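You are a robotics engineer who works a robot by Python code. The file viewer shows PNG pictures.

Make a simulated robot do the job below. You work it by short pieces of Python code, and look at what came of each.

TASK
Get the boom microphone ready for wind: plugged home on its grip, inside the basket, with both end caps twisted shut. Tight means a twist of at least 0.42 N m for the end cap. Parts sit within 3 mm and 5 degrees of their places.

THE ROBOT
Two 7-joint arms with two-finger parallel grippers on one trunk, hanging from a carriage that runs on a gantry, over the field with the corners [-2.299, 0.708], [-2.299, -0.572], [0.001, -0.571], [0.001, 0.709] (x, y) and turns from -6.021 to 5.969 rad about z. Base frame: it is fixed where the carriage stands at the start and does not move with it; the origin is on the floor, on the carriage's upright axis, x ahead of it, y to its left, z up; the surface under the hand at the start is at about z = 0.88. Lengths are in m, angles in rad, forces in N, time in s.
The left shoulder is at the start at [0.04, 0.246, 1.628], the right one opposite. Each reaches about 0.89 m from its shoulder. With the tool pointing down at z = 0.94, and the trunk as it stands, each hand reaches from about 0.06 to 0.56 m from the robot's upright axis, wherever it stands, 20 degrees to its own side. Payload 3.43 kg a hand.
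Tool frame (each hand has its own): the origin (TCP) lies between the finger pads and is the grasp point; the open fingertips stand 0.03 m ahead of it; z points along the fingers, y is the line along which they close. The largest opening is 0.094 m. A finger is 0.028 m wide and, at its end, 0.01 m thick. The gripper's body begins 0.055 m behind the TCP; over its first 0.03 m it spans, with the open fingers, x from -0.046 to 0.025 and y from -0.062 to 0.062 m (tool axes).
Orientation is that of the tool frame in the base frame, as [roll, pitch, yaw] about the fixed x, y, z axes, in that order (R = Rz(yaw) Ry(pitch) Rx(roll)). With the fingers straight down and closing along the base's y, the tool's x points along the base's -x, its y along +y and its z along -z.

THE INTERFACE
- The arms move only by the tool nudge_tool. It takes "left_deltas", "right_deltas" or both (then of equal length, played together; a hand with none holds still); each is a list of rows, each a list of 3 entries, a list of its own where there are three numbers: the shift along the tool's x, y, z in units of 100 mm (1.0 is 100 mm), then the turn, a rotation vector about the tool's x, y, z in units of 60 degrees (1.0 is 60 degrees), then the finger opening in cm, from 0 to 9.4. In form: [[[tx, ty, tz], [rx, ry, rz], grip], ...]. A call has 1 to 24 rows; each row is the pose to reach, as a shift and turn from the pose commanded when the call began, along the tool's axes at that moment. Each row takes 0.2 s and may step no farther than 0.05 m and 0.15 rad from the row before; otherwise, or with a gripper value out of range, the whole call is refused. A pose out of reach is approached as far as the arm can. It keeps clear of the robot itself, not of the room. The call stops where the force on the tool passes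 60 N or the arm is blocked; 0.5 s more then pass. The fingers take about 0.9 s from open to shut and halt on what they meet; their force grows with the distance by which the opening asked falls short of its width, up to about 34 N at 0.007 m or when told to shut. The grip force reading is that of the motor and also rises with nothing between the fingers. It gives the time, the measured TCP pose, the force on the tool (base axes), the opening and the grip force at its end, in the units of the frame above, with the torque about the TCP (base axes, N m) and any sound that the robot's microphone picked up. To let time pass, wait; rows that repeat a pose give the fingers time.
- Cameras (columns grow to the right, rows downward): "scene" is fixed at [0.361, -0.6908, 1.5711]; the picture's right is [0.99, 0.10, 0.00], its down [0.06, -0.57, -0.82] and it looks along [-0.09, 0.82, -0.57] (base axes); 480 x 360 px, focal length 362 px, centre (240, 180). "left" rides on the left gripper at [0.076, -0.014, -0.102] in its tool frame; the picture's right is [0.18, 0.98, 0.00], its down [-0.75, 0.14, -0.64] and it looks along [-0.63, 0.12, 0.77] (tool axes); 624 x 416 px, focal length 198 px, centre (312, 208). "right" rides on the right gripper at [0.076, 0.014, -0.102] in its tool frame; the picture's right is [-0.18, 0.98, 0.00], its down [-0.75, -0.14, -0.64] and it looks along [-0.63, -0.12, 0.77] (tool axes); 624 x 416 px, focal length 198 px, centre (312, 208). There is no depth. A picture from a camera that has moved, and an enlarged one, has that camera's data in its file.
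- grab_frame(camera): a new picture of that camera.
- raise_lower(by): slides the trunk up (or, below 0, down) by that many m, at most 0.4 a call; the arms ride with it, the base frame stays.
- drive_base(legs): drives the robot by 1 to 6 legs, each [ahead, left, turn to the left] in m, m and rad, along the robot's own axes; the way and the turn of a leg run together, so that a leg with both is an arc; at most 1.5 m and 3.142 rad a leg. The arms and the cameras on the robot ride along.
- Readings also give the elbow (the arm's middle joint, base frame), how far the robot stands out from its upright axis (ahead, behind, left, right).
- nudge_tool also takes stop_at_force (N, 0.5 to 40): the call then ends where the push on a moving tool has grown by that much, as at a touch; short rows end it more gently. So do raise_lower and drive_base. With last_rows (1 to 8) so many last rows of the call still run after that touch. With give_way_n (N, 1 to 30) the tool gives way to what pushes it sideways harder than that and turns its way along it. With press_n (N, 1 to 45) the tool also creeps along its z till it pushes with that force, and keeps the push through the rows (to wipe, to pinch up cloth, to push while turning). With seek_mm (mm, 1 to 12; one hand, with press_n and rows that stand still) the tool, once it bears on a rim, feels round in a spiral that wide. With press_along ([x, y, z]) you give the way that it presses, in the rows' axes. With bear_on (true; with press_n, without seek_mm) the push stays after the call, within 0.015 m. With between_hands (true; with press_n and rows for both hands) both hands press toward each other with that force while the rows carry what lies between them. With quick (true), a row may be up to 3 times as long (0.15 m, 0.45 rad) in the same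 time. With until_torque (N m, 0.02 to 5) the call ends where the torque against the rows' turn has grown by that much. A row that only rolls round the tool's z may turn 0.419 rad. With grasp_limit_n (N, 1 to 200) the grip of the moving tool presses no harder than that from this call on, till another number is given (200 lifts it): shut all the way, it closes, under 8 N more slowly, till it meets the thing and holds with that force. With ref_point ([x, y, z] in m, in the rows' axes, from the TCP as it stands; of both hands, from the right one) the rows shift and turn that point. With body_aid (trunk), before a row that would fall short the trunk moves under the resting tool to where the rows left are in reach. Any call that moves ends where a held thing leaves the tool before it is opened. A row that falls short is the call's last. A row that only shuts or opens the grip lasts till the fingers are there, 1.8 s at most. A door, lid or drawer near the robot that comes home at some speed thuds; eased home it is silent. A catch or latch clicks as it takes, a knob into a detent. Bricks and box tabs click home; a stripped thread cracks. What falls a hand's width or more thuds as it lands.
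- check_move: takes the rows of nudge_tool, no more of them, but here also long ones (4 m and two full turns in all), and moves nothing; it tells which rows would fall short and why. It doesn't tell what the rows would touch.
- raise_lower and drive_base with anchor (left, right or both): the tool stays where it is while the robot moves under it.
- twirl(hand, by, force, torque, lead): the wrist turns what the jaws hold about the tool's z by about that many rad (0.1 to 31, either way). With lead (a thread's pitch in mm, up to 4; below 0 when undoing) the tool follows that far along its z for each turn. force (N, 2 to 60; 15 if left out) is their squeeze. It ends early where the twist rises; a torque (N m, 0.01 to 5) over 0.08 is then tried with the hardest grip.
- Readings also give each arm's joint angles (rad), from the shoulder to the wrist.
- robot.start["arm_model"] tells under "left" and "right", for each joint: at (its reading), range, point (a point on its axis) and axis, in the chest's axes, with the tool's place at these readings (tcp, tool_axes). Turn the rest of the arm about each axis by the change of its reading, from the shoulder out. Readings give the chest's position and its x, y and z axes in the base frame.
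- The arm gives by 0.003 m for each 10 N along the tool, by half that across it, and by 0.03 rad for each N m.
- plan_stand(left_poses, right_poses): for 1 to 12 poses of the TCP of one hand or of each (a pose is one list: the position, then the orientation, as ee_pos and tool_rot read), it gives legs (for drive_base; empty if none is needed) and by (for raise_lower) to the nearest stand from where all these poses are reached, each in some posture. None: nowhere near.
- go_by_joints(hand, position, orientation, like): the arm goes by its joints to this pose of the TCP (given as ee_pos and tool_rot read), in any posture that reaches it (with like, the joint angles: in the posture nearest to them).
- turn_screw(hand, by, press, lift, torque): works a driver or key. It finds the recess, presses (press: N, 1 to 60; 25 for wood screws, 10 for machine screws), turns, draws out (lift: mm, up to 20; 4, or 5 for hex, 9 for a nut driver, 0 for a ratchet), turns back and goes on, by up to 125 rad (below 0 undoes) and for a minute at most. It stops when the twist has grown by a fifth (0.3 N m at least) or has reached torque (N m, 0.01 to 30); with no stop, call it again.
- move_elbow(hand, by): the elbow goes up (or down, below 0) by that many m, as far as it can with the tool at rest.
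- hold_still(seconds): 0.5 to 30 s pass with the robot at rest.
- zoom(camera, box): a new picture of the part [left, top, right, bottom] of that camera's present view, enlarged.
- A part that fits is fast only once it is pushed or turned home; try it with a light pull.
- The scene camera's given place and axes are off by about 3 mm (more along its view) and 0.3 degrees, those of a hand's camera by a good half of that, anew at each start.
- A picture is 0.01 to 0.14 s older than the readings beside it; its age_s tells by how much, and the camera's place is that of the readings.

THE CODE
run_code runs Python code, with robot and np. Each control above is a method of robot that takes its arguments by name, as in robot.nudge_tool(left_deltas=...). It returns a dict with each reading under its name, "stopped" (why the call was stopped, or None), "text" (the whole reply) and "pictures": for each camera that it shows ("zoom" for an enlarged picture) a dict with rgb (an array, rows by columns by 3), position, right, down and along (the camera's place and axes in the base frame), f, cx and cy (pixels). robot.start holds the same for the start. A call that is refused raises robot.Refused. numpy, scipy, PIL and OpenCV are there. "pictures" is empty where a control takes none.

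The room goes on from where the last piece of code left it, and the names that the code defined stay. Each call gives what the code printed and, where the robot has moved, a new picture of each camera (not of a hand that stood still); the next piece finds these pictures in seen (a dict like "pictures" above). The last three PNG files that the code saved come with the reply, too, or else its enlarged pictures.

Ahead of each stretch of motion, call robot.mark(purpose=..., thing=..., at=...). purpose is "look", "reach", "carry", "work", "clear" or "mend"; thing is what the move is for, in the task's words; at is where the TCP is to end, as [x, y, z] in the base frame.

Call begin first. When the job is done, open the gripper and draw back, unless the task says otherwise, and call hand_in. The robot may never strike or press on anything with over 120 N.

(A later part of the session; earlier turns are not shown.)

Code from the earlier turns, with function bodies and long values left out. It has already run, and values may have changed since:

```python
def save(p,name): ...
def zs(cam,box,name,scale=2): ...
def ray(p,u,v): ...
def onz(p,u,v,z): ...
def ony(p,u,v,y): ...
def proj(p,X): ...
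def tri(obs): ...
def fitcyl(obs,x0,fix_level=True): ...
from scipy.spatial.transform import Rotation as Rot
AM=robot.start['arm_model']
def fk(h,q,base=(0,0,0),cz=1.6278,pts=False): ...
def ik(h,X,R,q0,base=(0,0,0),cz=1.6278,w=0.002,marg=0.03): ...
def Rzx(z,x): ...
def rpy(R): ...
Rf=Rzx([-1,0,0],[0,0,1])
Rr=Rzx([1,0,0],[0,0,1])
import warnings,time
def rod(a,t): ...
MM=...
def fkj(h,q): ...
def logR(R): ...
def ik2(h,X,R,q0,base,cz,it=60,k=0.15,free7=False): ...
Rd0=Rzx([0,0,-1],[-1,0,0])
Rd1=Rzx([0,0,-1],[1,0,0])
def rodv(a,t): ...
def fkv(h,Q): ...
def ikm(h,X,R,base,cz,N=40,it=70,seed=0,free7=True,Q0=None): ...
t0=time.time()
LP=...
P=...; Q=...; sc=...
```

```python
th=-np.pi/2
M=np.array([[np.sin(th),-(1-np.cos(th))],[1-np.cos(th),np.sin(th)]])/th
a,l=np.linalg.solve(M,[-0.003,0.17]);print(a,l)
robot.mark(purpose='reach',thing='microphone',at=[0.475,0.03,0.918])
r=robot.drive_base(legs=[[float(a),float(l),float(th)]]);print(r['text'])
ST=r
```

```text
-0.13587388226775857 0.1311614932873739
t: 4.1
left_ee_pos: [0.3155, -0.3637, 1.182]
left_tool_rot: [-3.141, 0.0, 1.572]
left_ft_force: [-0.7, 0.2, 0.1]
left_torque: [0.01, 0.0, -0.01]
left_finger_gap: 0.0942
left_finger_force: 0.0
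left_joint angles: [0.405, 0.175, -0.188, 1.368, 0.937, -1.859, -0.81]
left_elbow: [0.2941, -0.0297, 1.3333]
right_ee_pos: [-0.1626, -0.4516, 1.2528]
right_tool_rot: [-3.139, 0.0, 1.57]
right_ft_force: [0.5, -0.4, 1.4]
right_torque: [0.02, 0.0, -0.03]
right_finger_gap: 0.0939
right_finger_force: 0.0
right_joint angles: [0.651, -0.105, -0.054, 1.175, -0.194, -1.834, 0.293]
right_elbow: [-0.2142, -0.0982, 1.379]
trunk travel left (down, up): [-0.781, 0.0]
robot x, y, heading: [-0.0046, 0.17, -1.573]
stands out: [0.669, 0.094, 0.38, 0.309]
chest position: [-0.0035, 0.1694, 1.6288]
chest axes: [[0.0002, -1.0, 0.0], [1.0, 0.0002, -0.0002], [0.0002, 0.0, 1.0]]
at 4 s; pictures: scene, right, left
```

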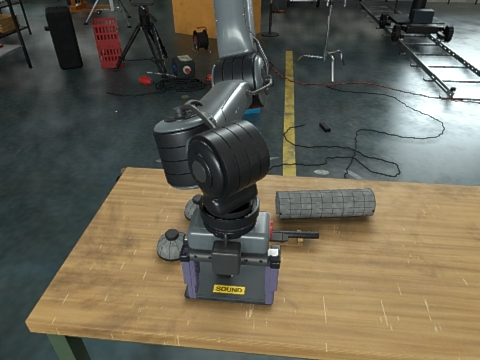

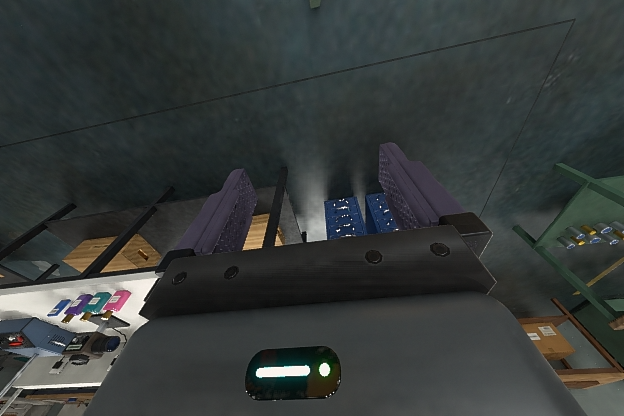

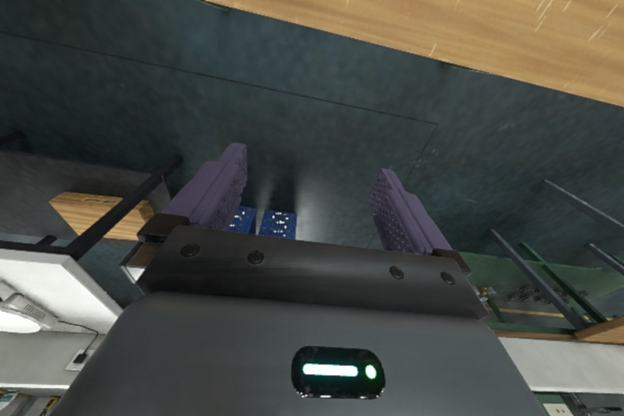

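```python
from scipy.spatial.transform import Slerp
from scipy.interpolate import CubicSpline,PchipInterpolator
def pose(h,r=None):
    r=r or ST
    return np.array(r[h+'_ee_pos']),Rot.from_euler('xyz',r[h+'_tool_rot']).as_matrix()
def Rz(a):return rod([0,0,1],a)
def mkrows(h,poses,P0=None):
    X0,R0=P0 or pose(h)
    return [[(R0.T@(np.array(X)-X0)/0.1).tolist(),(Rot.from_matrix(R0.T@R).as_rotvec()/(np.pi/3)).tolist(),float(g)] for X,R,g in poses]
def path(h,wps,n=None,g0=None,vmax=0.042,wmax=0.13,P0=None,ease=True,smooth=0.0):
    "wps: list of (X,R,grip cm); returns list of poses, rounded corners"
    X0,R0=P0 or pose(h)
    g0=wps[0][2] if g0 is None else g0
    Xs=np.array([X0]+[w[0] for w in wps],float);Rs=Rot.from_matrix(np.array([R0]+[w[1] for w in wps]));G=np.array([g0]+[w[2] for w in wps],float)
    d=np.maximum(np.linalg.norm(np.diff(Xs,axis=0),axis=1)/vmax,(Rs[:-1].inv()*Rs[1:]).magnitude()/wmax)+1e-6
    s=np.r_[0,np.cumsum(d)];L=s[-1]
    fx=PchipInterpolator(s,Xs) if len(wps)>1 else (lambda t:Xs[0]+(Xs[1]-Xs[0])*t/L)
    fr=Slerp(s,Rs)
    nn=n or max(2,int(np.ceil(L+(1.5 if ease else 0))))
    while True:
        w=np.ones(nn)
        if ease and nn>=4: w[0]=0.5;w[-1]=0.35;w[-2]=0.75
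        t=np.minimum(np.cumsum(w)/w.sum()*L,L)
        out=[(np.array(fx(k)),fr(k).as_matrix(),float(np.interp(k,s,G))) for k in t]
        pp=[(X0,R0,0)]+out
        if all(np.linalg.norm(a[0]-b[0])<0.049 and Rot.from_matrix(a[1].T@b[1]).magnitude()<0.147 for a,b in zip(pp,pp[1:])):return out
        nn+=1
def brief(r):
    for h in('left','right'):
        print(h,r[h+'_ee_pos'],r[h+'_tool_rot'],'F',r[h+'_ft_force'],'T',r[h+'_torque'],'gap',r[h+'_finger_gap'],r[h+'_finger_force'],'q',r[h+'_joint angles'])
    print('t',r['t'],'stopped',r['stopped'],'chest',r['chest position'],{k:v for k,v in r.items() if k not in robot.start and k!='pictures'})
    print(r['text'].split('chest axes')[-1].split('\n',1)[-1] if '\n' in r['text'].split('chest axes')[-1] else '')
def move(L=None,R=None,check=False,quiet=False,**kw):
    global ST
    a={}
    if L is not None:a['left_deltas']=mkrows('left',L)
    if R is not None:a['right_deltas']=mkrows('right',R)
    if check:
        r=robot.check_move(**a);print(r['text']);return r
    r=robot.nudge_tool(**a,**kw);ST=r
    if not quiet:brief(r)
    return r
XR,RR=pose('right');Ry=Rzx([0,0,-1],[0,1,0])
def campose(h,X,R):
    s=1 if h=='left' else -1
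    return dict(position=X+R@[0.076,-0.014*s,-0.102],right=R@[0.18*s,0.98,0],down=R@[-0.75,0.14*s,-0.64],along=R@[-0.63,0.12*s,0.77],f=198,cx=312,cy=208)
pts=[[0.225,-0.115,1.053],[0.28,-0.115,1.053],[0.366,-0.115,1.053],[0.45,-0.115,1.053],[0.6,-0.115,1.053],[0.12,-0.044,0.94],[0.158,0.11,0.94]]
for yaw in(0,0.3,0.6):
    print(yaw,proj(campose('right',np.array([0.12,-0.044,1.2]),Rz(yaw)@Ry),pts).round().tolist())
Xm=np.array([0.43,-0.11,1.17]);Rm=Rz(-0.85)@Ry
print(proj(campose('left',Xm,Rm),pts).round().tolist())
L=path('left',[(Xm,Rm,7),([0.475,0.03,1.03],Rd1,5),([0.475,0.03,0.918],Rd1,5)]);print(len(L))
move(L=L,check=True)
move(R=path('right',[([0.12,-0.044,1.2],Rz(0.3)@Ry,7),([0.12,-0.044,0.96],Rz(0.3)@Ry,7)]),check=True)
bs=(-0.0035,0.1694,-1.571)
for X in([0.475,0.03,0.918],[0.63,-0.115,1.07],[0.41,-0.115,1.07],[0.52,0.15,0.93]):
    Q,sc,P=ikm('left',X,Rd1,bs,1.628,Q0=[ST['left_joint angles']]);print(Q[0],sc[0],P[0][3])
```

```text
0 [[396.0, 163.0], [438.0, 156.0], [508.0, 145.0], [582.0, 133.0], [731.0, 109.0], [312.0, 104.0], [320.0, -48.0]]
0.3 [[376.0, 183.0], [412.0, 186.0], [465.0, 192.0], [515.0, 197.0], [600.0, 205.0], [312.0, 104.0], [359.0, -35.0]]
0.6 [[355.0, 196.0], [383.0, 207.0], [424.0, 222.0], [458.0, 235.0], [511.0, 255.0], [312.0, 104.0], [390.0, -7.0]]
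[[209.0, 220.0], [231.0, 203.0], [274.0, 169.0], [329.0, 126.0], [487.0, 4.0], [170.0, 184.0], [83.0, 104.0]]
17
left hand would fall short: row 12, 13, 14, 15, 16, 17 (row 12: the arm would meet the robot's body; short by 0.026 m and 0.087 rad; another posture of the arm reaches the last pose; with body_aid the robot looks for a place from which the rows are in reach)
Traceback (most recent call last):
  File "code11", line 55, in <module>
    move(R=path('right',[([0.12,-0.044,1.2],Rz(0.3)@Ry,7),([0.12,-0.044,0.96],Rz(0.3)@Ry,7)]),check=True)
    ~~~~^^^^^^^^^^^^^^^^^^^^^^^^^^^^^^^^^^^^^^^^^^^^^^^^^^^^^^^^^^^^^^^^^^^^^^^^^^^^^^^^^^^^^^^^^^^^^^^^^
  File "code11", line 40, in move
    r=robot.check_move(**a);print(r['text']);return r
Refused: the rows must be a list of 1 to 24 entries
at 4 s; pictures: scene
```

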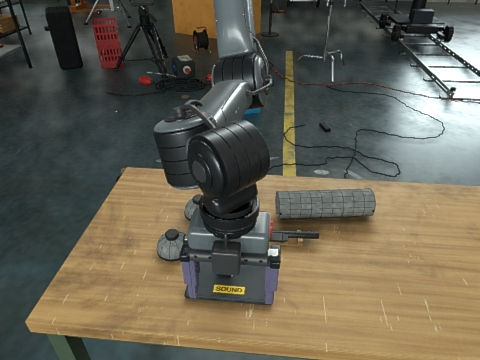

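```python
bs=(-0.0035,0.1694,-1.571)
def chk(h,wps,**kw):
    a={h+'_deltas':mkrows(h,wps)}
    r=robot.check_move(**a);print('  ',r['text'].split('\n')[0]);return r
for nm,Rg in(('Rd1',Rd1),('Rd0',Rd0)):
  print(nm)
  for X in([0.475,0.03,0.918],[0.63,-0.115,1.07],[0.41,-0.115,1.07],[0.52,0.15,0.93]):
    Q,sc,P=ikm('left',X,Rg,bs,1.628,Q0=[ST['left_joint angles']]);print(X,Q[0],sc[0].round(2),P[0][3])
  r=chk('left',[([0.475,0.03,1.03],Rg,5),([0.475,0.03,0.918],Rg,5),([0.475,0.03,1.0],Rg,5),([0.63,-0.115,1.07],Rg,5),([0.41,-0.115,1.07],Rg,5),([0.43,-0.115,1.13],Rg,5),([0.52,0.15,1.03],Rg,5),([0.52,0.15,0.93],Rg,5),([0.52,0.15,1.03],Rg,5),([0.64,-0.115,1.06],Rg,5),([0.36,-0.115,1.06],Rg,5)])
print(r.keys())
chk('right',[([0.12,-0.044,1.2],Ry,7),([0.12,-0.044,0.96],Ry,7)])
```

```text
Rd1
[0.475, 0.03, 0.918] [-0.3365 -0.0643  0.8677  1.3636 -0.4431 -1.0517 -2.0293] 0.34 [0.2447 0.2224 1.3008]
[0.63, -0.115, 1.07] [ 0.1112  0.1668  0.9892  1.3403  0.0689 -1.5404 -2.6378] 0.47 [0.3246 0.0756 1.3022]
[0.41, -0.115, 1.07] [-0.2352 -0.1251  0.4718  1.8322  0.4568 -1.5658 -2.5143] 0.28 [0.2144 0.181  1.2929]
[0.52, 0.15, 0.93] [-0.1516 -0.1985  1.4875  1.3699 -0.3268 -1.1392 -2.7604] 0.2 [0.2064 0.1778 1.2932]
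   left hand would fall short: row 1, 2, 3, 4, 7, 8, 9, 10 (row 1: the arm would meet the robot's body; short by 0.082 m and 0.279 rad; another posture of the arm reaches the last pose; with body_aid the robot looks for a place from which the rows are in reach)
Rd0
[0.475, 0.03, 0.918] [ 0.275  -0.2731  1.5883  1.3526  0.5272 -1.0113 -0.4756] 0.13 [0.1813 0.0389 1.3058]
[0.63, -0.115, 1.07] [ 0.2184  0.1895  0.9144  1.2373  0.8574 -1.4921 -0.2117] 0.52 [0.3307 0.0396 1.3119]
[0.41, -0.115, 1.07] [-0.2083 -0.0864  0.3935  1.7973  0.8346 -1.5725  0.334 ] 0.31 [0.2253 0.1711 1.2908]
[0.52, 0.15, 0.93] [ 0.3107 -0.0989  1.9571  1.3449  0.5444 -1.0718 -0.8858] 0.3 [0.238  0.0365 1.3008]
   left hand would fall short: row 1, 2, 3, 4, 5, 6, 7, 8, 9, 10, 11 (row 1: the arm would meet the robot's body; short by 0.451 m and 1.571 rad; another posture of the arm reaches the last pose; with body_aid the robot looks for a place from which the rows are in reach)
dict_keys(['stopped', 'text', 'left hand would fall short', 'pictures'])
   every row is in reach
at 4 s; pictures: scene
```

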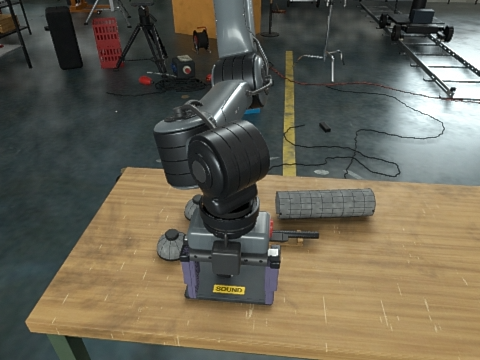

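```python
X0,R0=pose('left')
tests={
 'noturn':[([0.475,0.03,1.03],Ry,5),([0.475,0.03,0.918],Ry,5)],
 'Rd0 short':path('left',[([0.43,-0.11,1.17],Rz(0.85)@Ry,7),([0.475,0.03,1.03],Rd0,5),([0.475,0.03,0.918],Rd0,5)]),
 'Rd0 turn only':[(X0,Rd0,5)],
 'Rd1 turn only':[(X0,Rd1,5)],
 'Rd1 wide':[([0.55,-0.15,1.15],Rz(-0.8)@Ry,5),([0.55,0.0,1.05],Rd1,5),([0.475,0.03,1.0],Rd1,5),([0.475,0.03,0.918],Rd1,5)],
 'Rd0 wide':[([0.55,-0.15,1.15],Rz(0.8)@Ry,5),([0.55,0.0,1.05],Rd0,5),([0.475,0.03,1.0],Rd0,5),([0.475,0.03,0.918],Rd0,5)],
 'Rd1 low':[([0.475,-0.15,1.13],Rz(-0.8)@Ry,5),([0.475,-0.03,1.0],Rd1,5),([0.475,0.03,0.97],Rd1,5),([0.475,0.03,0.918],Rd1,5)],
}
for k,v in tests.items(): print(k);chk('left',v)
```

```text
noturn
   left hand would fall short: row 1, 2 (row 1: the arm would meet the robot's body; short by 0.077 m and 0.0 rad; another posture of the arm reaches the last pose; with body_aid the robot looks for a place from which the rows are in reach)
Rd0 short
   left hand would fall short: row 1, 2, 3, 4, 5, 6, 7, 8, 9, 10, 11, 12, 13, 14, 15, 16, 17 (row 1: the arm would meet the robot's body; short by 0.024 m and 0.052 rad; another posture of the arm reaches the last pose; with body_aid the robot looks for a place from which the rows are in reach)
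Rd0 turn only
   left hand would fall short: row 1 (row 1: the arm would meet the robot's body; short by 0.0 m and 1.571 rad; another posture of the arm reaches the last pose; with body_aid the robot looks for a place from which the rows are in reach)
Rd1 turn only
   every row is in reach
Rd1 wide
   left hand would fall short: row 3 (row 3: the arm would meet the robot's body; short by 0.046 m and 0.0 rad; another posture of the arm reaches the last pose; with body_aid the robot looks for a place from which the rows are in reach)
Rd0 wide
   left hand would fall short: row 1, 2, 3, 4 (row 1: the arm would meet the robot's body; short by 0.319 m and 0.803 rad; another posture of the arm reaches the last pose; with body_aid the robot looks for a place from which the rows are in reach)
Rd1 low
   left hand would fall short: row 2 (row 2: the arm would meet the robot's body; short by 0.015 m and 0.07 rad; another posture of the arm reaches the last pose; with body_aid the robot looks for a place from which the rows are in reach)
at 4 s; pictures: scene
```

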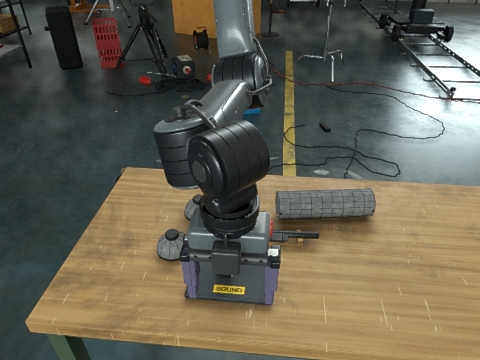

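```python
def track(h,q,poses,base,cz):
    out=[];q=np.array(q,float)
    for X,R,g in poses:
        q,e,m,P=ik2(h,X,R,q,base,cz,it=8,k=0.0);out.append((q.copy(),e,P[3]))
    return out
for q,e,el in track('left',ST['left_joint angles'],L,bs,1.628)[8:14]:print(q.round(2),round(e,4),el)
def family(h,X,R,base,cz,q0,n=9,step=0.25):
    q,e,m,P=ik2(h,X,R,q0,base,cz,it=40,k=0.0,free7=True);out={0:(q,e,P[3])}
    for sg in(1,-1):
        qq=q.copy();prev=None
        for i in range(1,n):
            J=fkj(h,qq)[2];nv=np.linalg.svd(J)[2][-1]
            if prev is None: nv=nv*np.sign(nv[1])*sg
            elif nv@prev<0: nv=-nv
            prev=nv
            qq,e,m,P=ik2(h,X,R,qq+nv*step,base,cz,it=10,k=0.0,free7=True)
            if e>0.002 or m<0.01:break
            out[sg*i]=(qq.copy(),e,P[3])
    return [out[k] for k in sorted(out)]
fam=family('left',Xm,Rm,bs,1.628,ST['left_joint angles'])
print()
for q,e,el in fam:print(q.round(2),el)
seq=path('left',[([0.475,0.03,1.03],Rd1,5),([0.475,0.03,0.918],Rd1,5),([0.475,0.03,1.0],Rd1,5),([0.63,-0.115,1.07],Rd1,5),([0.41,-0.115,1.07],Rd1,5),([0.43,-0.115,1.13],Rd1,5),([0.52,0.15,1.03],Rd1,5),([0.52,0.15,0.93],Rd1,5),([0.52,0.15,1.03],Rd1,5),([0.64,-0.115,1.06],Rd1,5),([0.36,-0.115,1.06],Rd1,5)],P0=(Xm,Rm))
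for q0,e,el in fam:
    t=track('left',q0,seq,bs,1.628);Q=np.array([a[0] for a in t]);print(q0[1].round(2),'min',Q.min(0).round(2),'max',Q.max(0).round(2),round(max(a[1] for a in t),3))
```

```text
[-0.37  0.02  0.45  2.08  0.79 -1.83 -2.23] 0.0 [0.2638 0.2269 1.3028]
[-0.37 -0.1   0.58  2.06  0.77 -1.75 -2.5 ] 0.0 [0.227  0.2264 1.3023]
[-0.31 -0.22  0.74  2.    0.74 -1.65 -2.79] 0.0 [0.1907 0.2085 1.3013]
[-0.21 -0.31  0.93  1.92  0.63 -1.54 -3.  ] 0.0005 [0.1621 0.1786 1.3012]
[-0.14 -0.36  1.09  1.84  0.35 -1.45 -3.  ] 0.0009 [0.1483 0.1593 1.3025]
[-0.1  -0.36  1.15  1.73  0.26 -1.36 -3.  ] 0.0001 [0.1508 0.1481 1.301 ]

[ 0.05 -0.33  1.02  2.07 -0.73 -1.89 -1.18] [0.159  0.0976 1.2998]
[-0.03 -0.29  0.91  2.08 -0.54 -1.87 -1.26] [0.1692 0.1204 1.2959]
[-0.1  -0.25  0.81  2.09 -0.35 -1.85 -1.35] [0.182  0.1408 1.2935]
[-0.16 -0.19  0.72  2.09 -0.15 -1.85 -1.44] [0.1973 0.1587 1.2921]
[-0.21 -0.14  0.63  2.09  0.05 -1.85 -1.54] [0.2151 0.1739 1.2919]
[-0.25 -0.07  0.54  2.09  0.25 -1.85 -1.63] [0.2353 0.1861 1.2926]
[-0.28  0.    0.46  2.08  0.45 -1.86 -1.72] [0.2579 0.1952 1.2946]
[-0.3   0.08  0.37  2.07  0.65 -1.88 -1.81] [0.2826 0.2013 1.2979]
[-0.32  0.17  0.29  2.06  0.85 -1.9  -1.9 ] [0.3094 0.2042 1.3029]
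[-0.32  0.27  0.21  2.04  1.04 -1.94 -1.98] [0.3381 0.204  1.3101]
[-0.33  0.37  0.12  2.02  1.23 -1.98 -2.05] [0.3684 0.2006 1.32  ]
-0.33 min [-0.39 -0.38  0.54  1.22 -1.   -1.87 -2.35] max [ 0.08  0.28  1.74  2.08 -0.53 -1.02 -1.27] 0.0
-0.29 min [-0.35 -0.38  0.51  1.24 -0.82 -1.85 -2.51] max [ 0.09  0.24  1.73  2.09 -0.36 -1.05 -1.35] 0.0
-0.25 min [-0.32 -0.37  0.46  1.26 -0.61 -1.83 -2.7 ] max [ 0.1   0.22  1.71  2.1  -0.16 -1.08 -1.44] 0.0
-0.19 min [-0.32 -0.37  0.41  1.27 -0.4  -1.83 -2.88] max [ 0.11  0.2   1.68  2.11  0.06 -1.1  -1.53] 0.0
-0.14 min [-0.32 -0.37  0.38  1.28 -0.25 -1.83 -3.  ] max [ 0.12  0.19  1.67  2.11  0.21 -1.12 -1.63] 0.0
-0.07 min [-0.32 -0.37  0.38  1.28 -0.25 -1.83 -3.  ] max [ 0.12  0.19  1.67  2.1   0.24 -1.13 -1.72] 0.002
0.0 min [-0.32 -0.37  0.38  1.28 -0.25 -1.84 -3.  ] max [ 0.12  0.19  1.67  2.1   0.44 -1.12 -1.82] 0.003
0.08 min [-0.35 -0.37  0.38  1.28 -0.25 -1.86 -3.  ] max [ 0.13  0.19  1.67  2.09  0.64 -1.12 -1.91] 0.005
0.17 min [-0.38 -0.37  0.33  1.28 -0.25 -1.88 -3.  ] max [ 0.13  0.19  1.67  2.07  0.85 -1.12 -2.  ] 0.005
0.27 min [-0.4  -0.37  0.25  1.28 -0.25 -1.91 -3.  ] max [ 0.13  0.23  1.67  2.05  1.06 -1.12 -2.08] 0.005
0.37 min [-0.42 -0.37  0.16  1.28 -0.25 -1.96 -3.  ] max [ 0.13  0.33  1.67  2.03  1.31 -1.12 -2.15] 0.01
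at 4 s; pictures: none, as the robot has not moved
```

```python
for X in([0.475,0.03,1.03],[0.475,0.03,0.918],[0.52,0.15,0.93],[0.41,-0.115,1.07],[0.63,-0.115,1.07]):
    print(X)
    for q,e,el in family('left',np.array(X),Rd1,bs,1.628,[-0.4,0.2,0.5,1.5,0.3,-1.3,-2.6],n=12):print('  ',q.round(2),el)
```

```text
[0.475, 0.03, 1.03]
   [ 0.62 -0.23  1.82  1.71  1.18 -0.98 -4.54] [ 0.1936 -0.0599  1.3496]
   [ 0.5  -0.27  1.67  1.71  1.21 -1.07 -4.42] [ 0.1807 -0.0279  1.3328]
   [ 0.38 -0.3   1.53  1.71  1.22 -1.15 -4.29] [0.172  0.0053 1.3192]
   [ 0.26 -0.32  1.39  1.71  1.2  -1.23 -4.14] [0.1665 0.0378 1.3093]
   [ 0.16 -0.33  1.28  1.72  1.14 -1.3  -3.98] [0.1628 0.0677 1.3031]
   [ 0.08 -0.33  1.2   1.74  1.03 -1.35 -3.8 ] [0.1593 0.0929 1.3002]
   [ 0.01 -0.34  1.14  1.76  0.89 -1.38 -3.62] [0.1558 0.1131 1.2995]
   [-0.04 -0.35  1.12  1.78  0.73 -1.4  -3.44] [0.1526 0.1292 1.3   ]
   [-0.08 -0.36  1.11  1.79  0.56 -1.41 -3.26] [0.15   0.142  1.3009]
   [-0.11 -0.36  1.11  1.81  0.38 -1.42 -3.09] [0.1485 0.1524 1.3019]
   [-0.14 -0.36  1.12  1.81  0.2  -1.42 -2.92] [0.1485 0.1609 1.3026]
   [-0.16 -0.36  1.14  1.82  0.02 -1.43 -2.75] [0.1502 0.1681 1.3029]
   [-0.18 -0.35  1.15  1.82 -0.17 -1.43 -2.58] [0.1538 0.1744 1.3027]
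   [-0.19 -0.33  1.17  1.81 -0.35 -1.42 -2.42] [0.1596 0.1803 1.3021]
   [-0.21 -0.31  1.18  1.8  -0.53 -1.41 -2.24] [0.1677 0.1863 1.3011]
   [-0.23 -0.28  1.18  1.78 -0.7  -1.4  -2.07] [0.1783 0.1931 1.3001]
   [-0.25 -0.24  1.17  1.76 -0.86 -1.38 -1.89] [0.1917 0.2015 1.2995]
   [-0.29 -0.18  1.13  1.74 -1.01 -1.35 -1.71] [0.2084 0.2126 1.2999]
   [-0.34 -0.12  1.07  1.72 -1.13 -1.31 -1.52] [0.229  0.2275 1.3026]
   [-0.4  -0.04  0.99  1.71 -1.2  -1.24 -1.34] [0.2542 0.2462 1.3087]
   [-0.48  0.05  0.88  1.71 -1.22 -1.15 -1.18] [0.2837 0.2663 1.3193]
   [-0.55  0.16  0.76  1.71 -1.21 -1.06 -1.04] [0.3171 0.2845 1.3345]
   [-0.63  0.28  0.64  1.72 -1.17 -0.96 -0.91] [0.353  0.2978 1.3538]
[0.475, 0.03, 0.918]
   [ 0.76  0.03  2.35  1.33  0.67 -0.63 -4.53] [ 0.2737 -0.0875  1.3677]
   [ 0.68 -0.06  2.21  1.33  0.69 -0.71 -4.38] [ 0.249  -0.0709  1.3531]
   [ 0.6  -0.13  2.06  1.33  0.69 -0.79 -4.22] [ 0.2277 -0.0506  1.3397]
   [ 0.51 -0.18  1.92  1.33  0.67 -0.86 -4.06] [ 0.2101 -0.0276  1.3279]
   [ 0.42 -0.23  1.79  1.34  0.63 -0.92 -3.9 ] [ 0.1961 -0.0027  1.318 ]
   [ 0.33 -0.26  1.66  1.35  0.57 -0.98 -3.72] [0.1858 0.0231 1.3099]
   [ 0.24 -0.28  1.54  1.36  0.49 -1.03 -3.55] [0.1791 0.0491 1.3036]
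   [ 0.15 -0.29  1.44  1.37  0.4  -1.07 -3.37] [0.1758 0.0745 1.299 ]
   [ 0.07 -0.29  1.34  1.38  0.29 -1.09 -3.18] [0.1757 0.099  1.2958]
   [-0.01 -0.28  1.26  1.38  0.17 -1.11 -3.  ] [0.1788 0.1223 1.2939]
   [-0.08 -0.26  1.18  1.39  0.05 -1.12 -2.81] [0.185  0.1444 1.2931]
   [-0.15 -0.22  1.11  1.39 -0.08 -1.12 -2.62] [0.1943 0.1653 1.2932]
   [-0.21 -0.18  1.04  1.38 -0.2  -1.11 -2.43] [0.2069 0.1849 1.2943]
   [-0.27 -0.13  0.96  1.38 -0.32 -1.09 -2.24] [0.2227 0.2033 1.2965]
   [-0.33 -0.07  0.88  1.37 -0.43 -1.06 -2.05] [0.2419 0.2202 1.3002]
   [-0.38 -0.    0.79  1.35 -0.52 -1.01 -1.87] [0.2644 0.2354 1.3055]
   [-0.43  0.08  0.69  1.34 -0.6  -0.96 -1.68] [0.29   0.2483 1.3128]
   [-0.48  0.17  0.58  1.33 -0.65 -0.89 -1.5 ] [0.3181 0.2579 1.3222]
   [-0.51  0.28  0.46  1.33 -0.68 -0.82 -1.33] [0.348  0.2635 1.3336]
   [-0.54  0.38  0.33  1.33 -0.69 -0.74 -1.17] [0.3785 0.2644 1.3468]
   [-0.56  0.49  0.2   1.33 -0.68 -0.67 -1.01] [0.4084 0.2602 1.3613]
   [-0.56  0.61  0.05  1.33 -0.66 -0.59 -0.86] [0.4367 0.2509 1.3763]
   [-0.55  0.71 -0.1   1.34 -0.62 -0.52 -0.72] [0.4621 0.237  1.3913]
[0.52, 0.15, 0.93]
   [ 0.57  0.17  2.39  1.31  0.76 -0.81 -4.7 ] [ 0.3226 -0.0304  1.3385]
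   [ 0.51  0.09  2.26  1.31  0.74 -0.89 -4.53] [ 0.2966 -0.0167  1.3255]
   [ 0.44  0.01  2.15  1.32  0.69 -0.96 -4.36] [0.2731 0.0003 1.3147]
   [ 0.37 -0.05  2.04  1.33  0.62 -1.03 -4.18] [0.2527 0.0193 1.3062]
   [ 0.3  -0.11  1.94  1.35  0.53 -1.08 -4.  ] [0.2357 0.0396 1.2999]
   [ 0.23 -0.15  1.86  1.36  0.42 -1.12 -3.81] [0.2221 0.0602 1.2955]
   [ 0.16 -0.18  1.79  1.37  0.3  -1.14 -3.63] [0.2119 0.0809 1.2927]
   [ 0.1  -0.2   1.72  1.38  0.16 -1.16 -3.44] [0.2049 0.1015 1.291 ]
   [ 0.03 -0.21  1.66  1.38  0.03 -1.17 -3.25] [0.2012 0.1222 1.2904]
   [-0.04 -0.22  1.6   1.38 -0.11 -1.16 -3.06] [0.2006 0.143  1.2907]
   [-0.11 -0.21  1.53  1.38 -0.25 -1.15 -2.88] [0.2031 0.1642 1.2919]
   [-0.18 -0.19  1.46  1.37 -0.37 -1.13 -2.69] [0.2089 0.1859 1.2942]
   [-0.25 -0.16  1.38  1.35 -0.49 -1.1  -2.51] [0.2179 0.2081 1.298 ]
   [-0.33 -0.12  1.28  1.34 -0.59 -1.05 -2.32] [0.2303 0.2305 1.3034]
   [-0.41 -0.08  1.18  1.33 -0.67 -0.99 -2.14] [0.246  0.2526 1.3109]
   [-0.48 -0.01  1.06  1.32 -0.72 -0.92 -1.97] [0.2652 0.2735 1.3207]
   [-0.56  0.06  0.94  1.31 -0.75 -0.84 -1.8 ] [0.2875 0.2921 1.3326]
   [-0.63  0.14  0.8   1.31 -0.76 -0.76 -1.64] [0.3125 0.3074 1.3466]
   [-0.69  0.23  0.67  1.31 -0.75 -0.67 -1.49] [0.3397 0.3183 1.3622]
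   [-0.75  0.33  0.54  1.31 -0.73 -0.58 -1.34] [0.3685 0.3241 1.379 ]
   [-0.79  0.44  0.4   1.32 -0.68 -0.5  -1.19] [0.3977 0.3243 1.3962]
   [-0.83  0.55  0.26  1.33 -0.62 -0.43 -1.05] [0.4266 0.3186 1.4133]
   [-0.85  0.66  0.12  1.34 -0.55 -0.36 -0.91] [0.4538 0.3074 1.4294]
[0.41, -0.115, 1.07]
   [-0.07 -0.12  0.88  1.72 -1.35 -1.59 -1.11] [0.2253 0.1345 1.2883]
   [-0.11 -0.14  0.85  1.75 -1.16 -1.58 -1.27] [0.2189 0.1449 1.289 ]
   [-0.14 -0.15  0.82  1.78 -0.97 -1.58 -1.42] [0.2132 0.1544 1.29  ]
   [-0.17 -0.16  0.77  1.8  -0.78 -1.57 -1.58] [0.2088 0.1628 1.2911]
   [-0.19 -0.17  0.73  1.82 -0.59 -1.57 -1.73] [0.2058 0.1701 1.2923]
   [-0.21 -0.17  0.68  1.84 -0.4  -1.57 -1.87] [0.2043 0.176  1.2932]
   [-0.23 -0.17  0.63  1.84 -0.2  -1.56 -2.02] [0.2044 0.1803 1.2938]
   [-0.24 -0.16  0.58  1.85 -0.   -1.56 -2.17] [0.2059 0.1828 1.294 ]
   [-0.24 -0.15  0.53  1.84  0.19 -1.56 -2.31] [0.2088 0.1834 1.2938]
   [-0.24 -0.13  0.49  1.84  0.39 -1.57 -2.46] [0.2128 0.182  1.2932]
   [-0.23 -0.11  0.44  1.82  0.58 -1.57 -2.61] [0.2177 0.1786 1.2923]
   [-0.21 -0.09  0.4   1.8   0.77 -1.57 -2.76] [0.2234 0.1732 1.2912]
   [-0.19 -0.07  0.37  1.78  0.97 -1.58 -2.91] [0.2297 0.166  1.29  ]
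   [-0.17 -0.05  0.34  1.75  1.15 -1.58 -3.07] [0.2365 0.1574 1.289 ]
   [-0.14 -0.02  0.31  1.72  1.34 -1.59 -3.23] [0.2439 0.1476 1.2883]
[0.63, -0.115, 1.07]
   [ 0.75  0.21  1.57  1.09  1.3  -0.78 -4.33] [ 0.3448 -0.0928  1.3915]
   [ 0.66  0.2   1.42  1.08  1.32 -0.93 -4.22] [ 0.3411 -0.074   1.3736]
   [ 0.57  0.2   1.28  1.08  1.33 -1.07 -4.11] [ 0.3392 -0.0534  1.3578]
   [ 0.48  0.2   1.15  1.09  1.3  -1.2  -3.98] [ 0.3385 -0.0317  1.3441]
   [ 0.39  0.2   1.04  1.11  1.24 -1.32 -3.84] [ 0.3379 -0.0099  1.3326]
   [ 0.32  0.2   0.97  1.15  1.13 -1.41 -3.67] [0.3362 0.0102 1.3234]
   [ 0.26  0.2   0.93  1.2   0.99 -1.46 -3.5 ] [0.3334 0.0276 1.3163]
   [ 0.21  0.19  0.91  1.24  0.83 -1.5  -3.32] [0.3301 0.0419 1.3111]
   [ 0.17  0.18  0.92  1.28  0.65 -1.52 -3.15] [0.3271 0.0534 1.3073]
   [ 0.15  0.17  0.93  1.31  0.47 -1.53 -2.99] [0.3248 0.0625 1.3047]
   [ 0.13  0.17  0.96  1.33  0.29 -1.54 -2.83] [0.3238 0.0695 1.3031]
   [ 0.11  0.17  0.98  1.34  0.1  -1.54 -2.66] [0.3243 0.0749 1.3023]
   [ 0.1   0.17  1.01  1.34 -0.09 -1.54 -2.5 ] [0.3267 0.0788 1.3022]
   [ 0.1   0.18  1.04  1.33 -0.28 -1.54 -2.34] [0.3312 0.0816 1.303 ]
   [ 0.09  0.2   1.06  1.31 -0.46 -1.53 -2.18] [0.3379 0.0838 1.3046]
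   [ 0.09  0.23  1.07  1.28 -0.64 -1.52 -2.01] [0.3469 0.0857 1.3071]
   [ 0.08  0.27  1.07  1.25 -0.82 -1.5  -1.84] [0.3584 0.0878 1.3108]
   [ 0.07  0.31  1.05  1.2  -0.98 -1.47 -1.67] [0.3725 0.091  1.3159]
   [ 0.06  0.37  1.01  1.16 -1.12 -1.41 -1.5 ] [0.3892 0.0958 1.3228]
   [ 0.03  0.43  0.94  1.12 -1.23 -1.33 -1.33] [0.408  0.1029 1.3319]
   [-0.01  0.51  0.83  1.09 -1.3  -1.21 -1.18] [0.4279 0.1116 1.3432]
   [-0.06  0.59  0.7   1.08 -1.33 -1.08 -1.05] [0.448  0.1205 1.3569]
   [-0.1   0.68  0.57  1.08 -1.32 -0.93 -0.94] [0.4677 0.1279 1.3728]
at 4 s; pictures: none, as the robot has not moved
```

```python
Xs0,Rs0=pose('left');q0=ST['left_joint angles'];b0=np.array(bs)
def ev(base,cz):
    # pose of the hand after riding to that stand
    X,R=fk('left',q0,base,cz)
    seq=path('left',[([0.43,-0.11,1.17],Rz(-0.85)@Ry,7),([0.475,0.03,1.03],Rd1,5),([0.475,0.03,0.918],Rd1,5),([0.475,0.03,1.0],Rd1,5),([0.63,-0.115,1.07],Rd1,5),([0.41,-0.115,1.07],Rd1,5),([0.43,-0.115,1.13],Rd1,5),([0.52,0.15,1.03],Rd1,5),([0.52,0.15,0.93],Rd1,5),([0.52,0.15,1.03],Rd1,5),([0.64,-0.115,1.06],Rd1,5),([0.36,-0.115,1.06],Rd1,5)],P0=(X,R),vmax=0.048,wmax=0.145)
    t=track('left',q0,seq,base,cz);Q=np.array([a[0] for a in t]);return 'min %s max %s e %.3f'%(Q.min(0).round(2),Q.max(0).round(2),max(a[1] for a in t))
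for base,cz in(((0,0.27,-1.571),1.58),((0,0.33,-1.571),1.55),((0,0.4,-1.571),1.5),((-0.1,0.17,-1.571),1.58),((-0.1,0.25,-1.571),1.55),((0,0.17,-1.2),1.58),((0,0.17,-1.0),1.55),((0,0.22,-1.2),1.55)):
    print(base,cz,ev(base,cz))
for hd,y0 in((-1.571,0.17),(-1.571,0.25),(-1.571,0.32),(-1.2,0.17),(-1.2,0.22),(-1.0,0.17)):
  for cz in(1.15,1.22,1.29,1.36):
    Q,sc,P=ikm('left',[0.54,-0.115,1.053],Rf,(-0.003,y0,hd),cz,N=30,it=50)
    o=''
    for sg in(1,-1):
        i=[k for k in range(len(Q)) if Q[k,5]*sg>0]
        if i and sc[i[0]]>=0:o+=' | %.2f %s el z %.2f'%(sc[i[0]],Q[i[0]].round(2),P[i[0]][3][2])
    print(hd,y0,cz,o)
```

```text
(0, 0.27, -1.571) 1.58 min [-0.27 -0.3  -0.18  1.16  0.13 -2.01 -3.  ] max [ 0.38  0.31  1.3   2.    0.92 -1.26 -0.85] e 0.007
(0, 0.33, -1.571) 1.55 min [-0.19 -0.21 -0.19  1.02  0.18 -2.01 -2.96] max [ 0.44  0.36  1.09  1.99  0.92 -1.37 -0.84] e 0.019
(0, 0.4, -1.571) 1.5 min [-0.09 -0.11 -0.19  0.84 -0.03 -2.01 -2.53] max [ 0.63  0.45  0.9   1.98  0.91 -1.51 -0.84] e 0.033
(-0.1, 0.17, -1.571) 1.58 min [-0.2  -0.13 -0.17  1.02 -0.27 -2.01 -3.  ] max [ 0.36  0.45  1.69  1.99  0.93 -1.29 -0.85] e 0.009
(-0.1, 0.25, -1.571) 1.55 min [-0.06 -0.04 -0.17  0.86  0.02 -2.01 -3.  ] max [ 0.41  0.53  1.41  1.9   0.92 -1.37 -0.85] e 0.021
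(0, 0.17, -1.2) 1.58 min [-0.29 -0.25 -0.26  1.18  0.1  -2.01 -3.  ] max [ 0.39  0.25  0.94  2.02  0.92 -1.27 -0.83] e 0.005
(0, 0.17, -1.0) 1.55 min [-0.2  -0.13 -0.35  1.05  0.01 -2.01 -2.82] max [ 0.53  0.24  0.6   1.99  0.93 -1.37 -0.82] e 0.019
(0, 0.22, -1.2) 1.55 min [-0.23 -0.19 -0.28  1.09  0.09 -2.01 -2.9 ] max [ 0.47  0.24  0.77  2.01  0.92 -1.37 -0.82] e 0.019
-1.571 0.17 1.15  | 0.09 [ 1.2   1.86 -1.58  1.51  0.01  1.92 -1.94] el z 1.17
-1.571 0.17 1.22  | 0.10 [ 0.91  1.76 -1.52  1.43 -0.03  1.91 -2.21] el z 1.24
-1.571 0.17 1.29  | 0.11 [ 0.49  1.64 -1.27  1.3  -0.06  1.9  -2.41] el z 1.29
-1.571 0.17 1.36  | 0.08 [ 1.18  1.45 -2.12  1.12 -0.18  1.93 -2.68] el z 1.32
-1.571 0.25 1.15  | 0.11 [ 1.44  1.64 -1.73  1.31  0.03  1.9  -1.82] el z 1.14
-1.571 0.25 1.22  | 0.10 [ 1.15  1.56 -1.62  1.23 -0.    1.91 -2.05] el z 1.20
-1.571 0.25 1.29  | 0.07 [ 0.56  1.43 -1.14  1.08  0.17  1.93 -2.  ] el z 1.23
-1.571 0.25 1.36  | 0.03 [ 0.75  1.28 -1.48  0.87  0.06  1.98 -2.25] el z 1.27
-1.571 0.32 1.15  | 0.07 [ 1.05  1.42 -1.26  1.07  0.13  1.93 -1.66] el z 1.12
-1.571 0.32 1.22  | 0.05 [ 0.96  1.34 -1.32  0.96  0.15  1.96 -1.79] el z 1.16
-1.571 0.32 1.29  | 0.00 [ 1.    1.22 -1.52  0.79  0.04  2.   -2.07] el z 1.21
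-1.571 0.32 1.36 
-1.2 0.17 1.15  | 0.10 [ 1.62  1.23 -1.9   1.26 -0.02  1.91 -1.88] el z 1.15
-1.2 0.17 1.22  | 0.09 [ 1.53  1.16 -1.99  1.18 -0.01  1.92 -2.04] el z 1.20
-1.2 0.17 1.29  | 0.07 [ 1.36  1.06 -1.98  1.03  0.03  1.94 -2.15] el z 1.24
-1.2 0.17 1.36  | 0.01 [ 1.21  0.91 -2.    0.81 -0.02  2.   -2.33] el z 1.27
-1.2 0.22 1.15  | 0.08 [ 1.52  1.08 -1.78  1.09 -0.02  1.93 -1.84] el z 1.13
-1.2 0.22 1.22  | 0.06 [ 1.43  1.01 -1.85  0.99 -0.01  1.95 -1.99] el z 1.18
-1.2 0.22 1.29  | 0.01 [ 1.29  0.9  -1.87  0.82  0.01  2.   -2.1 ] el z 1.22
-1.2 0.22 1.36 
-1.0 0.17 1.15  | 0.03 [ 1.53  0.86 -1.79  1.02 -0.02  1.98 -1.84] el z 1.13
-1.0 0.17 1.22  | 0.00 [ 1.45  0.79 -1.88  0.92  0.    2.01 -1.98] el z 1.18
-1.0 0.17 1.29 
-1.0 0.17 1.36
at 4 s; pictures: none, as the robot has not moved
```

```python
Rb=Rz(0.16)@Rd1
seqL=[([0.45,-0.12,1.17],Rz(-0.85)@Ry,7),([0.54,0.0,1.04],Rd1,5),([0.49,0.03,0.97],Rd1,5),([0.475,0.03,0.918],Rd1,5),([0.48,0.03,0.945],Rd1,5),([0.6,0.0,1.03],Rd1,5),([0.63,-0.115,1.07],Rd1,5),([0.415,-0.115,1.07],Rd1,5),([0.47,-0.115,1.13],Rd1,5),([0.57,0.15,1.04],Rb,5),([0.55,0.155,0.93],Rb,5),([0.6,0.155,1.0],Rb,5),([0.64,-0.115,1.06],Rd1,5),([0.36,-0.115,1.06],Rd1,5),([0.36,-0.115,1.15],Rd1,5),([0.25,0.05,1.08],Rz(0.5)@Rd1,5),([0.158,0.11,1.02],Rz(0.8)@Rd1,5),([0.158,0.11,0.96],Rz(0.8)@Rd1,5)]
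chk('left',seqL)
for yaw in(0,0.8,1.57,2.4):
    print(yaw,robot.plan_stand(left_poses=[[0.158,0.11,0.96]+rpy(Rz(yaw)@Rd1),[0.158,0.11,1.02]+rpy(Rz(yaw)@Rd1)])['text'].split('\n')[:2],robot.plan_stand(right_poses=[[0.158,0.11,0.96]+rpy(Rz(yaw)@Rd1)])['text'].split('\n')[:2])
chk('right',[([0.12,-0.044,1.2],Ry,7),([0.12,-0.044,0.96],Ry,7),([0.12,-0.044,1.02],Ry,7),([0.158,0.11,1.02],Ry,7),([0.158,0.11,0.96],Ry,7)])
```

```text
left hand would fall short: row 16, 17 (row 16: the arm would meet the robot's body; short by 0.074 m and 0.175 rad; another posture of the arm reaches the last pose; with body_aid the robot looks for a place from which the rows are in reach)
0 ['legs: []', 'by: 0.0'] ['legs: []', 'by: -0.1']
0.8 ['legs: []', 'by: 0.0'] ['legs: []', 'by: -0.1']
1.57 ['legs: []', 'by: 0.0'] ['legs: []', 'by: -0.1']
2.4 ['legs: []', 'by: 0.0'] ['legs: []', 'by: -0.1']
   every row is in reach
at 4 s; pictures: scene
```

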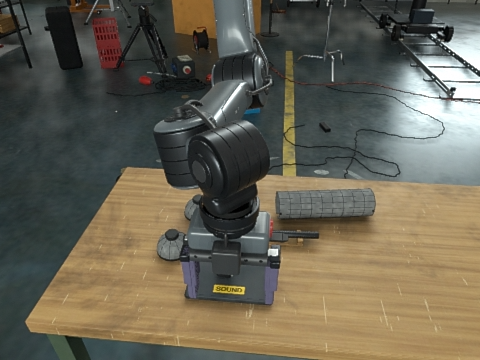

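```python
RRo=Rz(-0.1)@Ry
Rr_=path('right',[([0.12,-0.044,1.19],RRo,5.5)],g0=9.4,vmax=0.046)
Ll=path('left',[([0.45,-0.12,1.17],Rz(-0.85)@Ry,6)],g0=9.4,n=len(Rr_))
print(len(Ll),len(Rr_))
c=robot.check_move(left_deltas=mkrows('left',Ll),right_deltas=mkrows('right',Rr_));print(c['text'].split('\n')[:2])
if 'short' not in c['text']:
    robot.mark(purpose='reach',thing='microphone',at=[0.475,0.03,0.918])
    r=move(L=Ll,R=Rr_)
```

```text
13 13
['every row is in reach']
left [0.451, -0.1197, 1.1704] [-3.137, -0.001, 0.725] F [-0.4, 0.1, 0.0] T [0.03, -0.01, -0.02] gap 0.0598 0.1 q [-0.255, 0.148, 0.368, 2.002, 0.757, -1.904, -1.902]
right [0.1196, -0.042, 1.1888] [3.137, 0.001, 1.47] F [-0.4, 0.1, 0.2] T [0.0, -0.01, 0.0] gap 0.055 0.0 q [0.023, -0.066, -1.124, 1.829, -0.024, -1.894, 1.25]
t 7.8 stopped None chest [-0.0035, 0.1694, 1.6289] {"left joints allow a turn about the tool's z of": [1.571, -0.873], "right joints allow a turn about the tool's z of": [2.269, -0.873]}
at 8 s; pictures: scene, right, left
```

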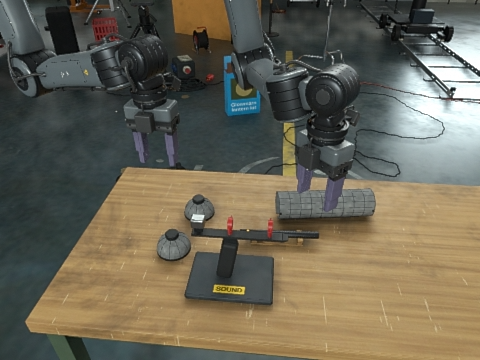

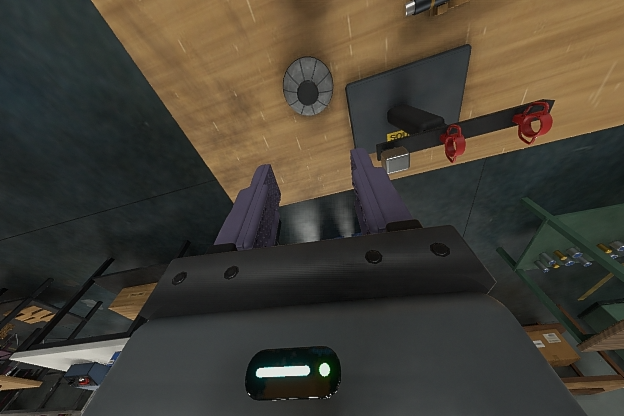

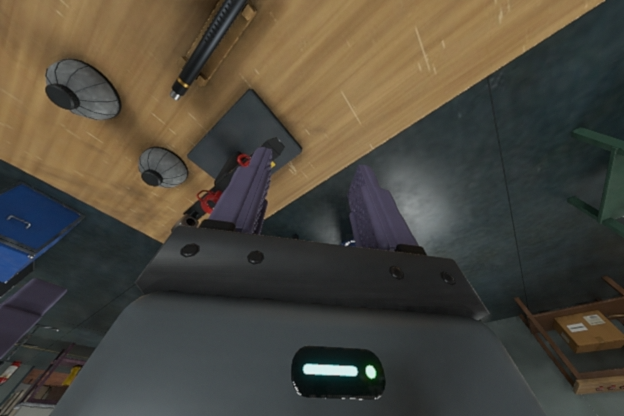

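```python
D1=zs('right',[480,75,584,145],'d1.png')
D2=zs('right',[368,112,472,182],'d2.png')
D3=zs('left',[160,125,310,235],'d3.png')
P1={k:dict(v) for k,v in seen.items()};ST1=ST
```

```text
d1.png 2352.2 -1990.8 1580.8 (1248, 832)
d2.png 2352.2 -659.6 1141.0 (1248, 832)
d3.png 1496.8 1206.4 627.8 (1248, 832)
at 8 s; pictures: d1.png, d2.png, d3.png
```

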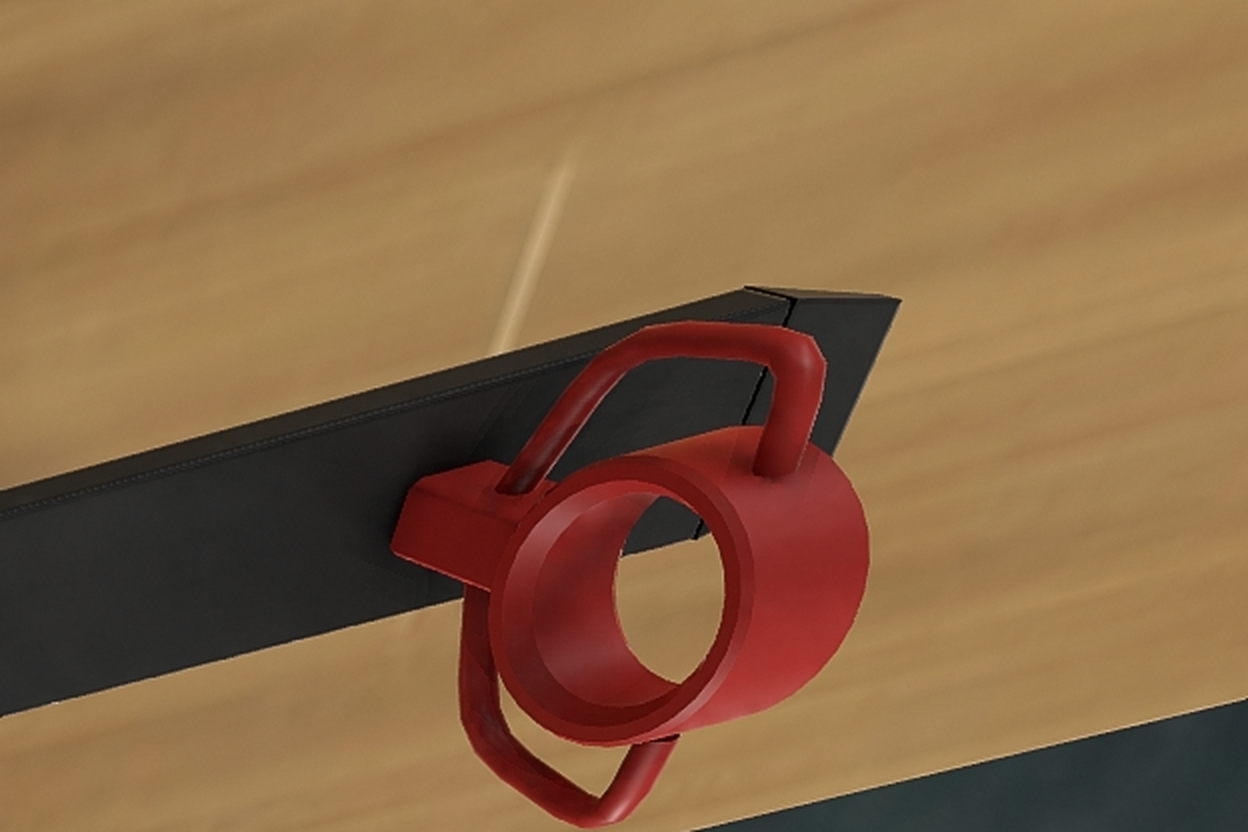

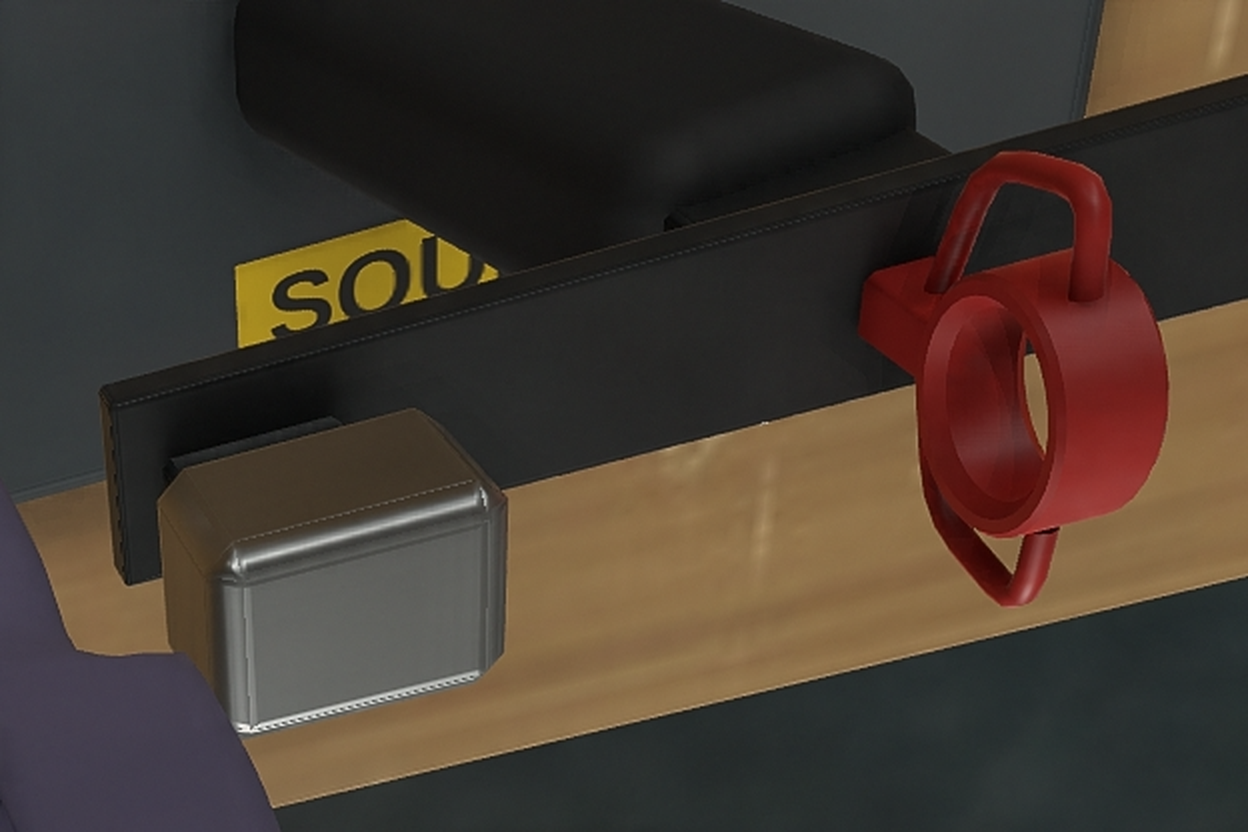

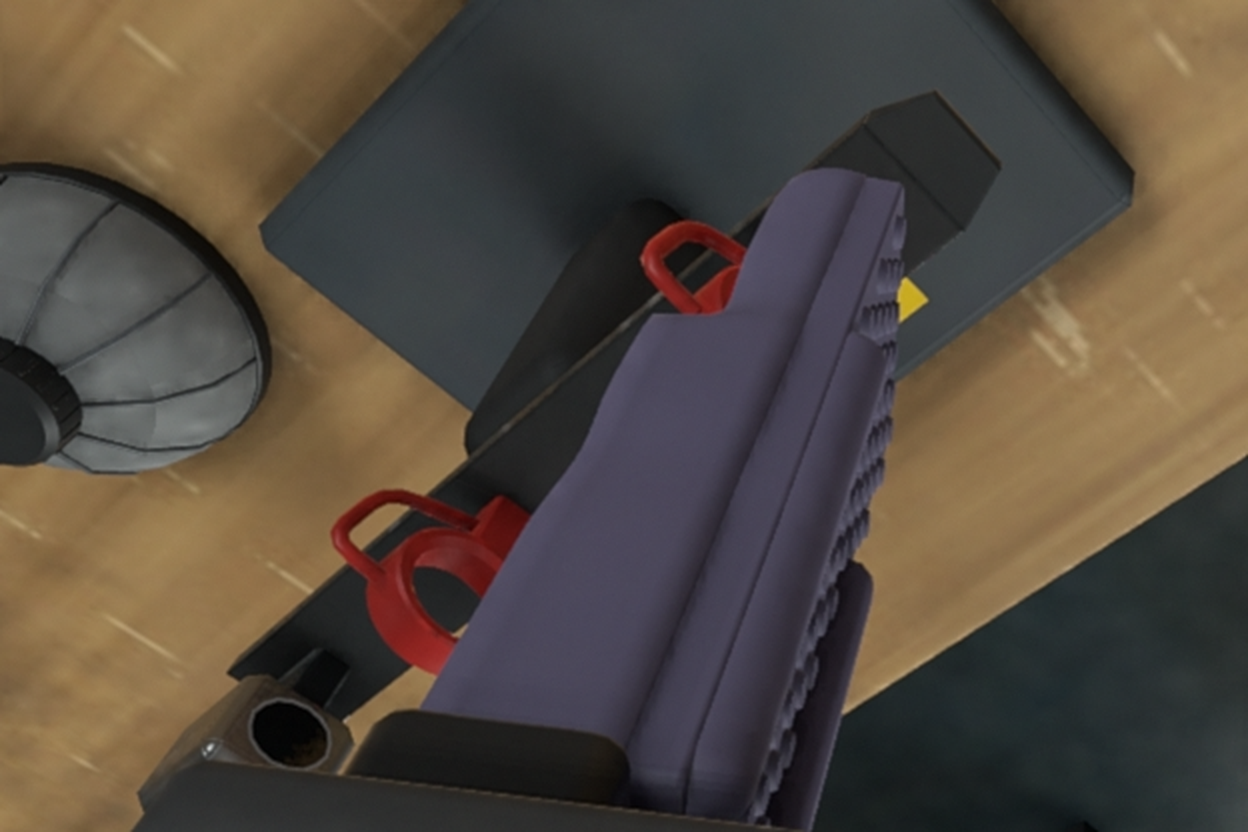

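```python
D4=zs('left',[135,0,295,107],'d4.png')
D5=zs('right',[385,0,489,69],'d5.png')
D6=zs('right',[256,50,360,120],'d6.png')
```

```text
d4.png 1538.8 1378.2 1617.4 (1248, 832)
d5.png 2374.8 -876.0 2496.0 (1248, 832)
d6.png 2352.2 671.6 1878.0 (1248, 832)
at 8 s; pictures: d4.png, d5.png, d6.png
```

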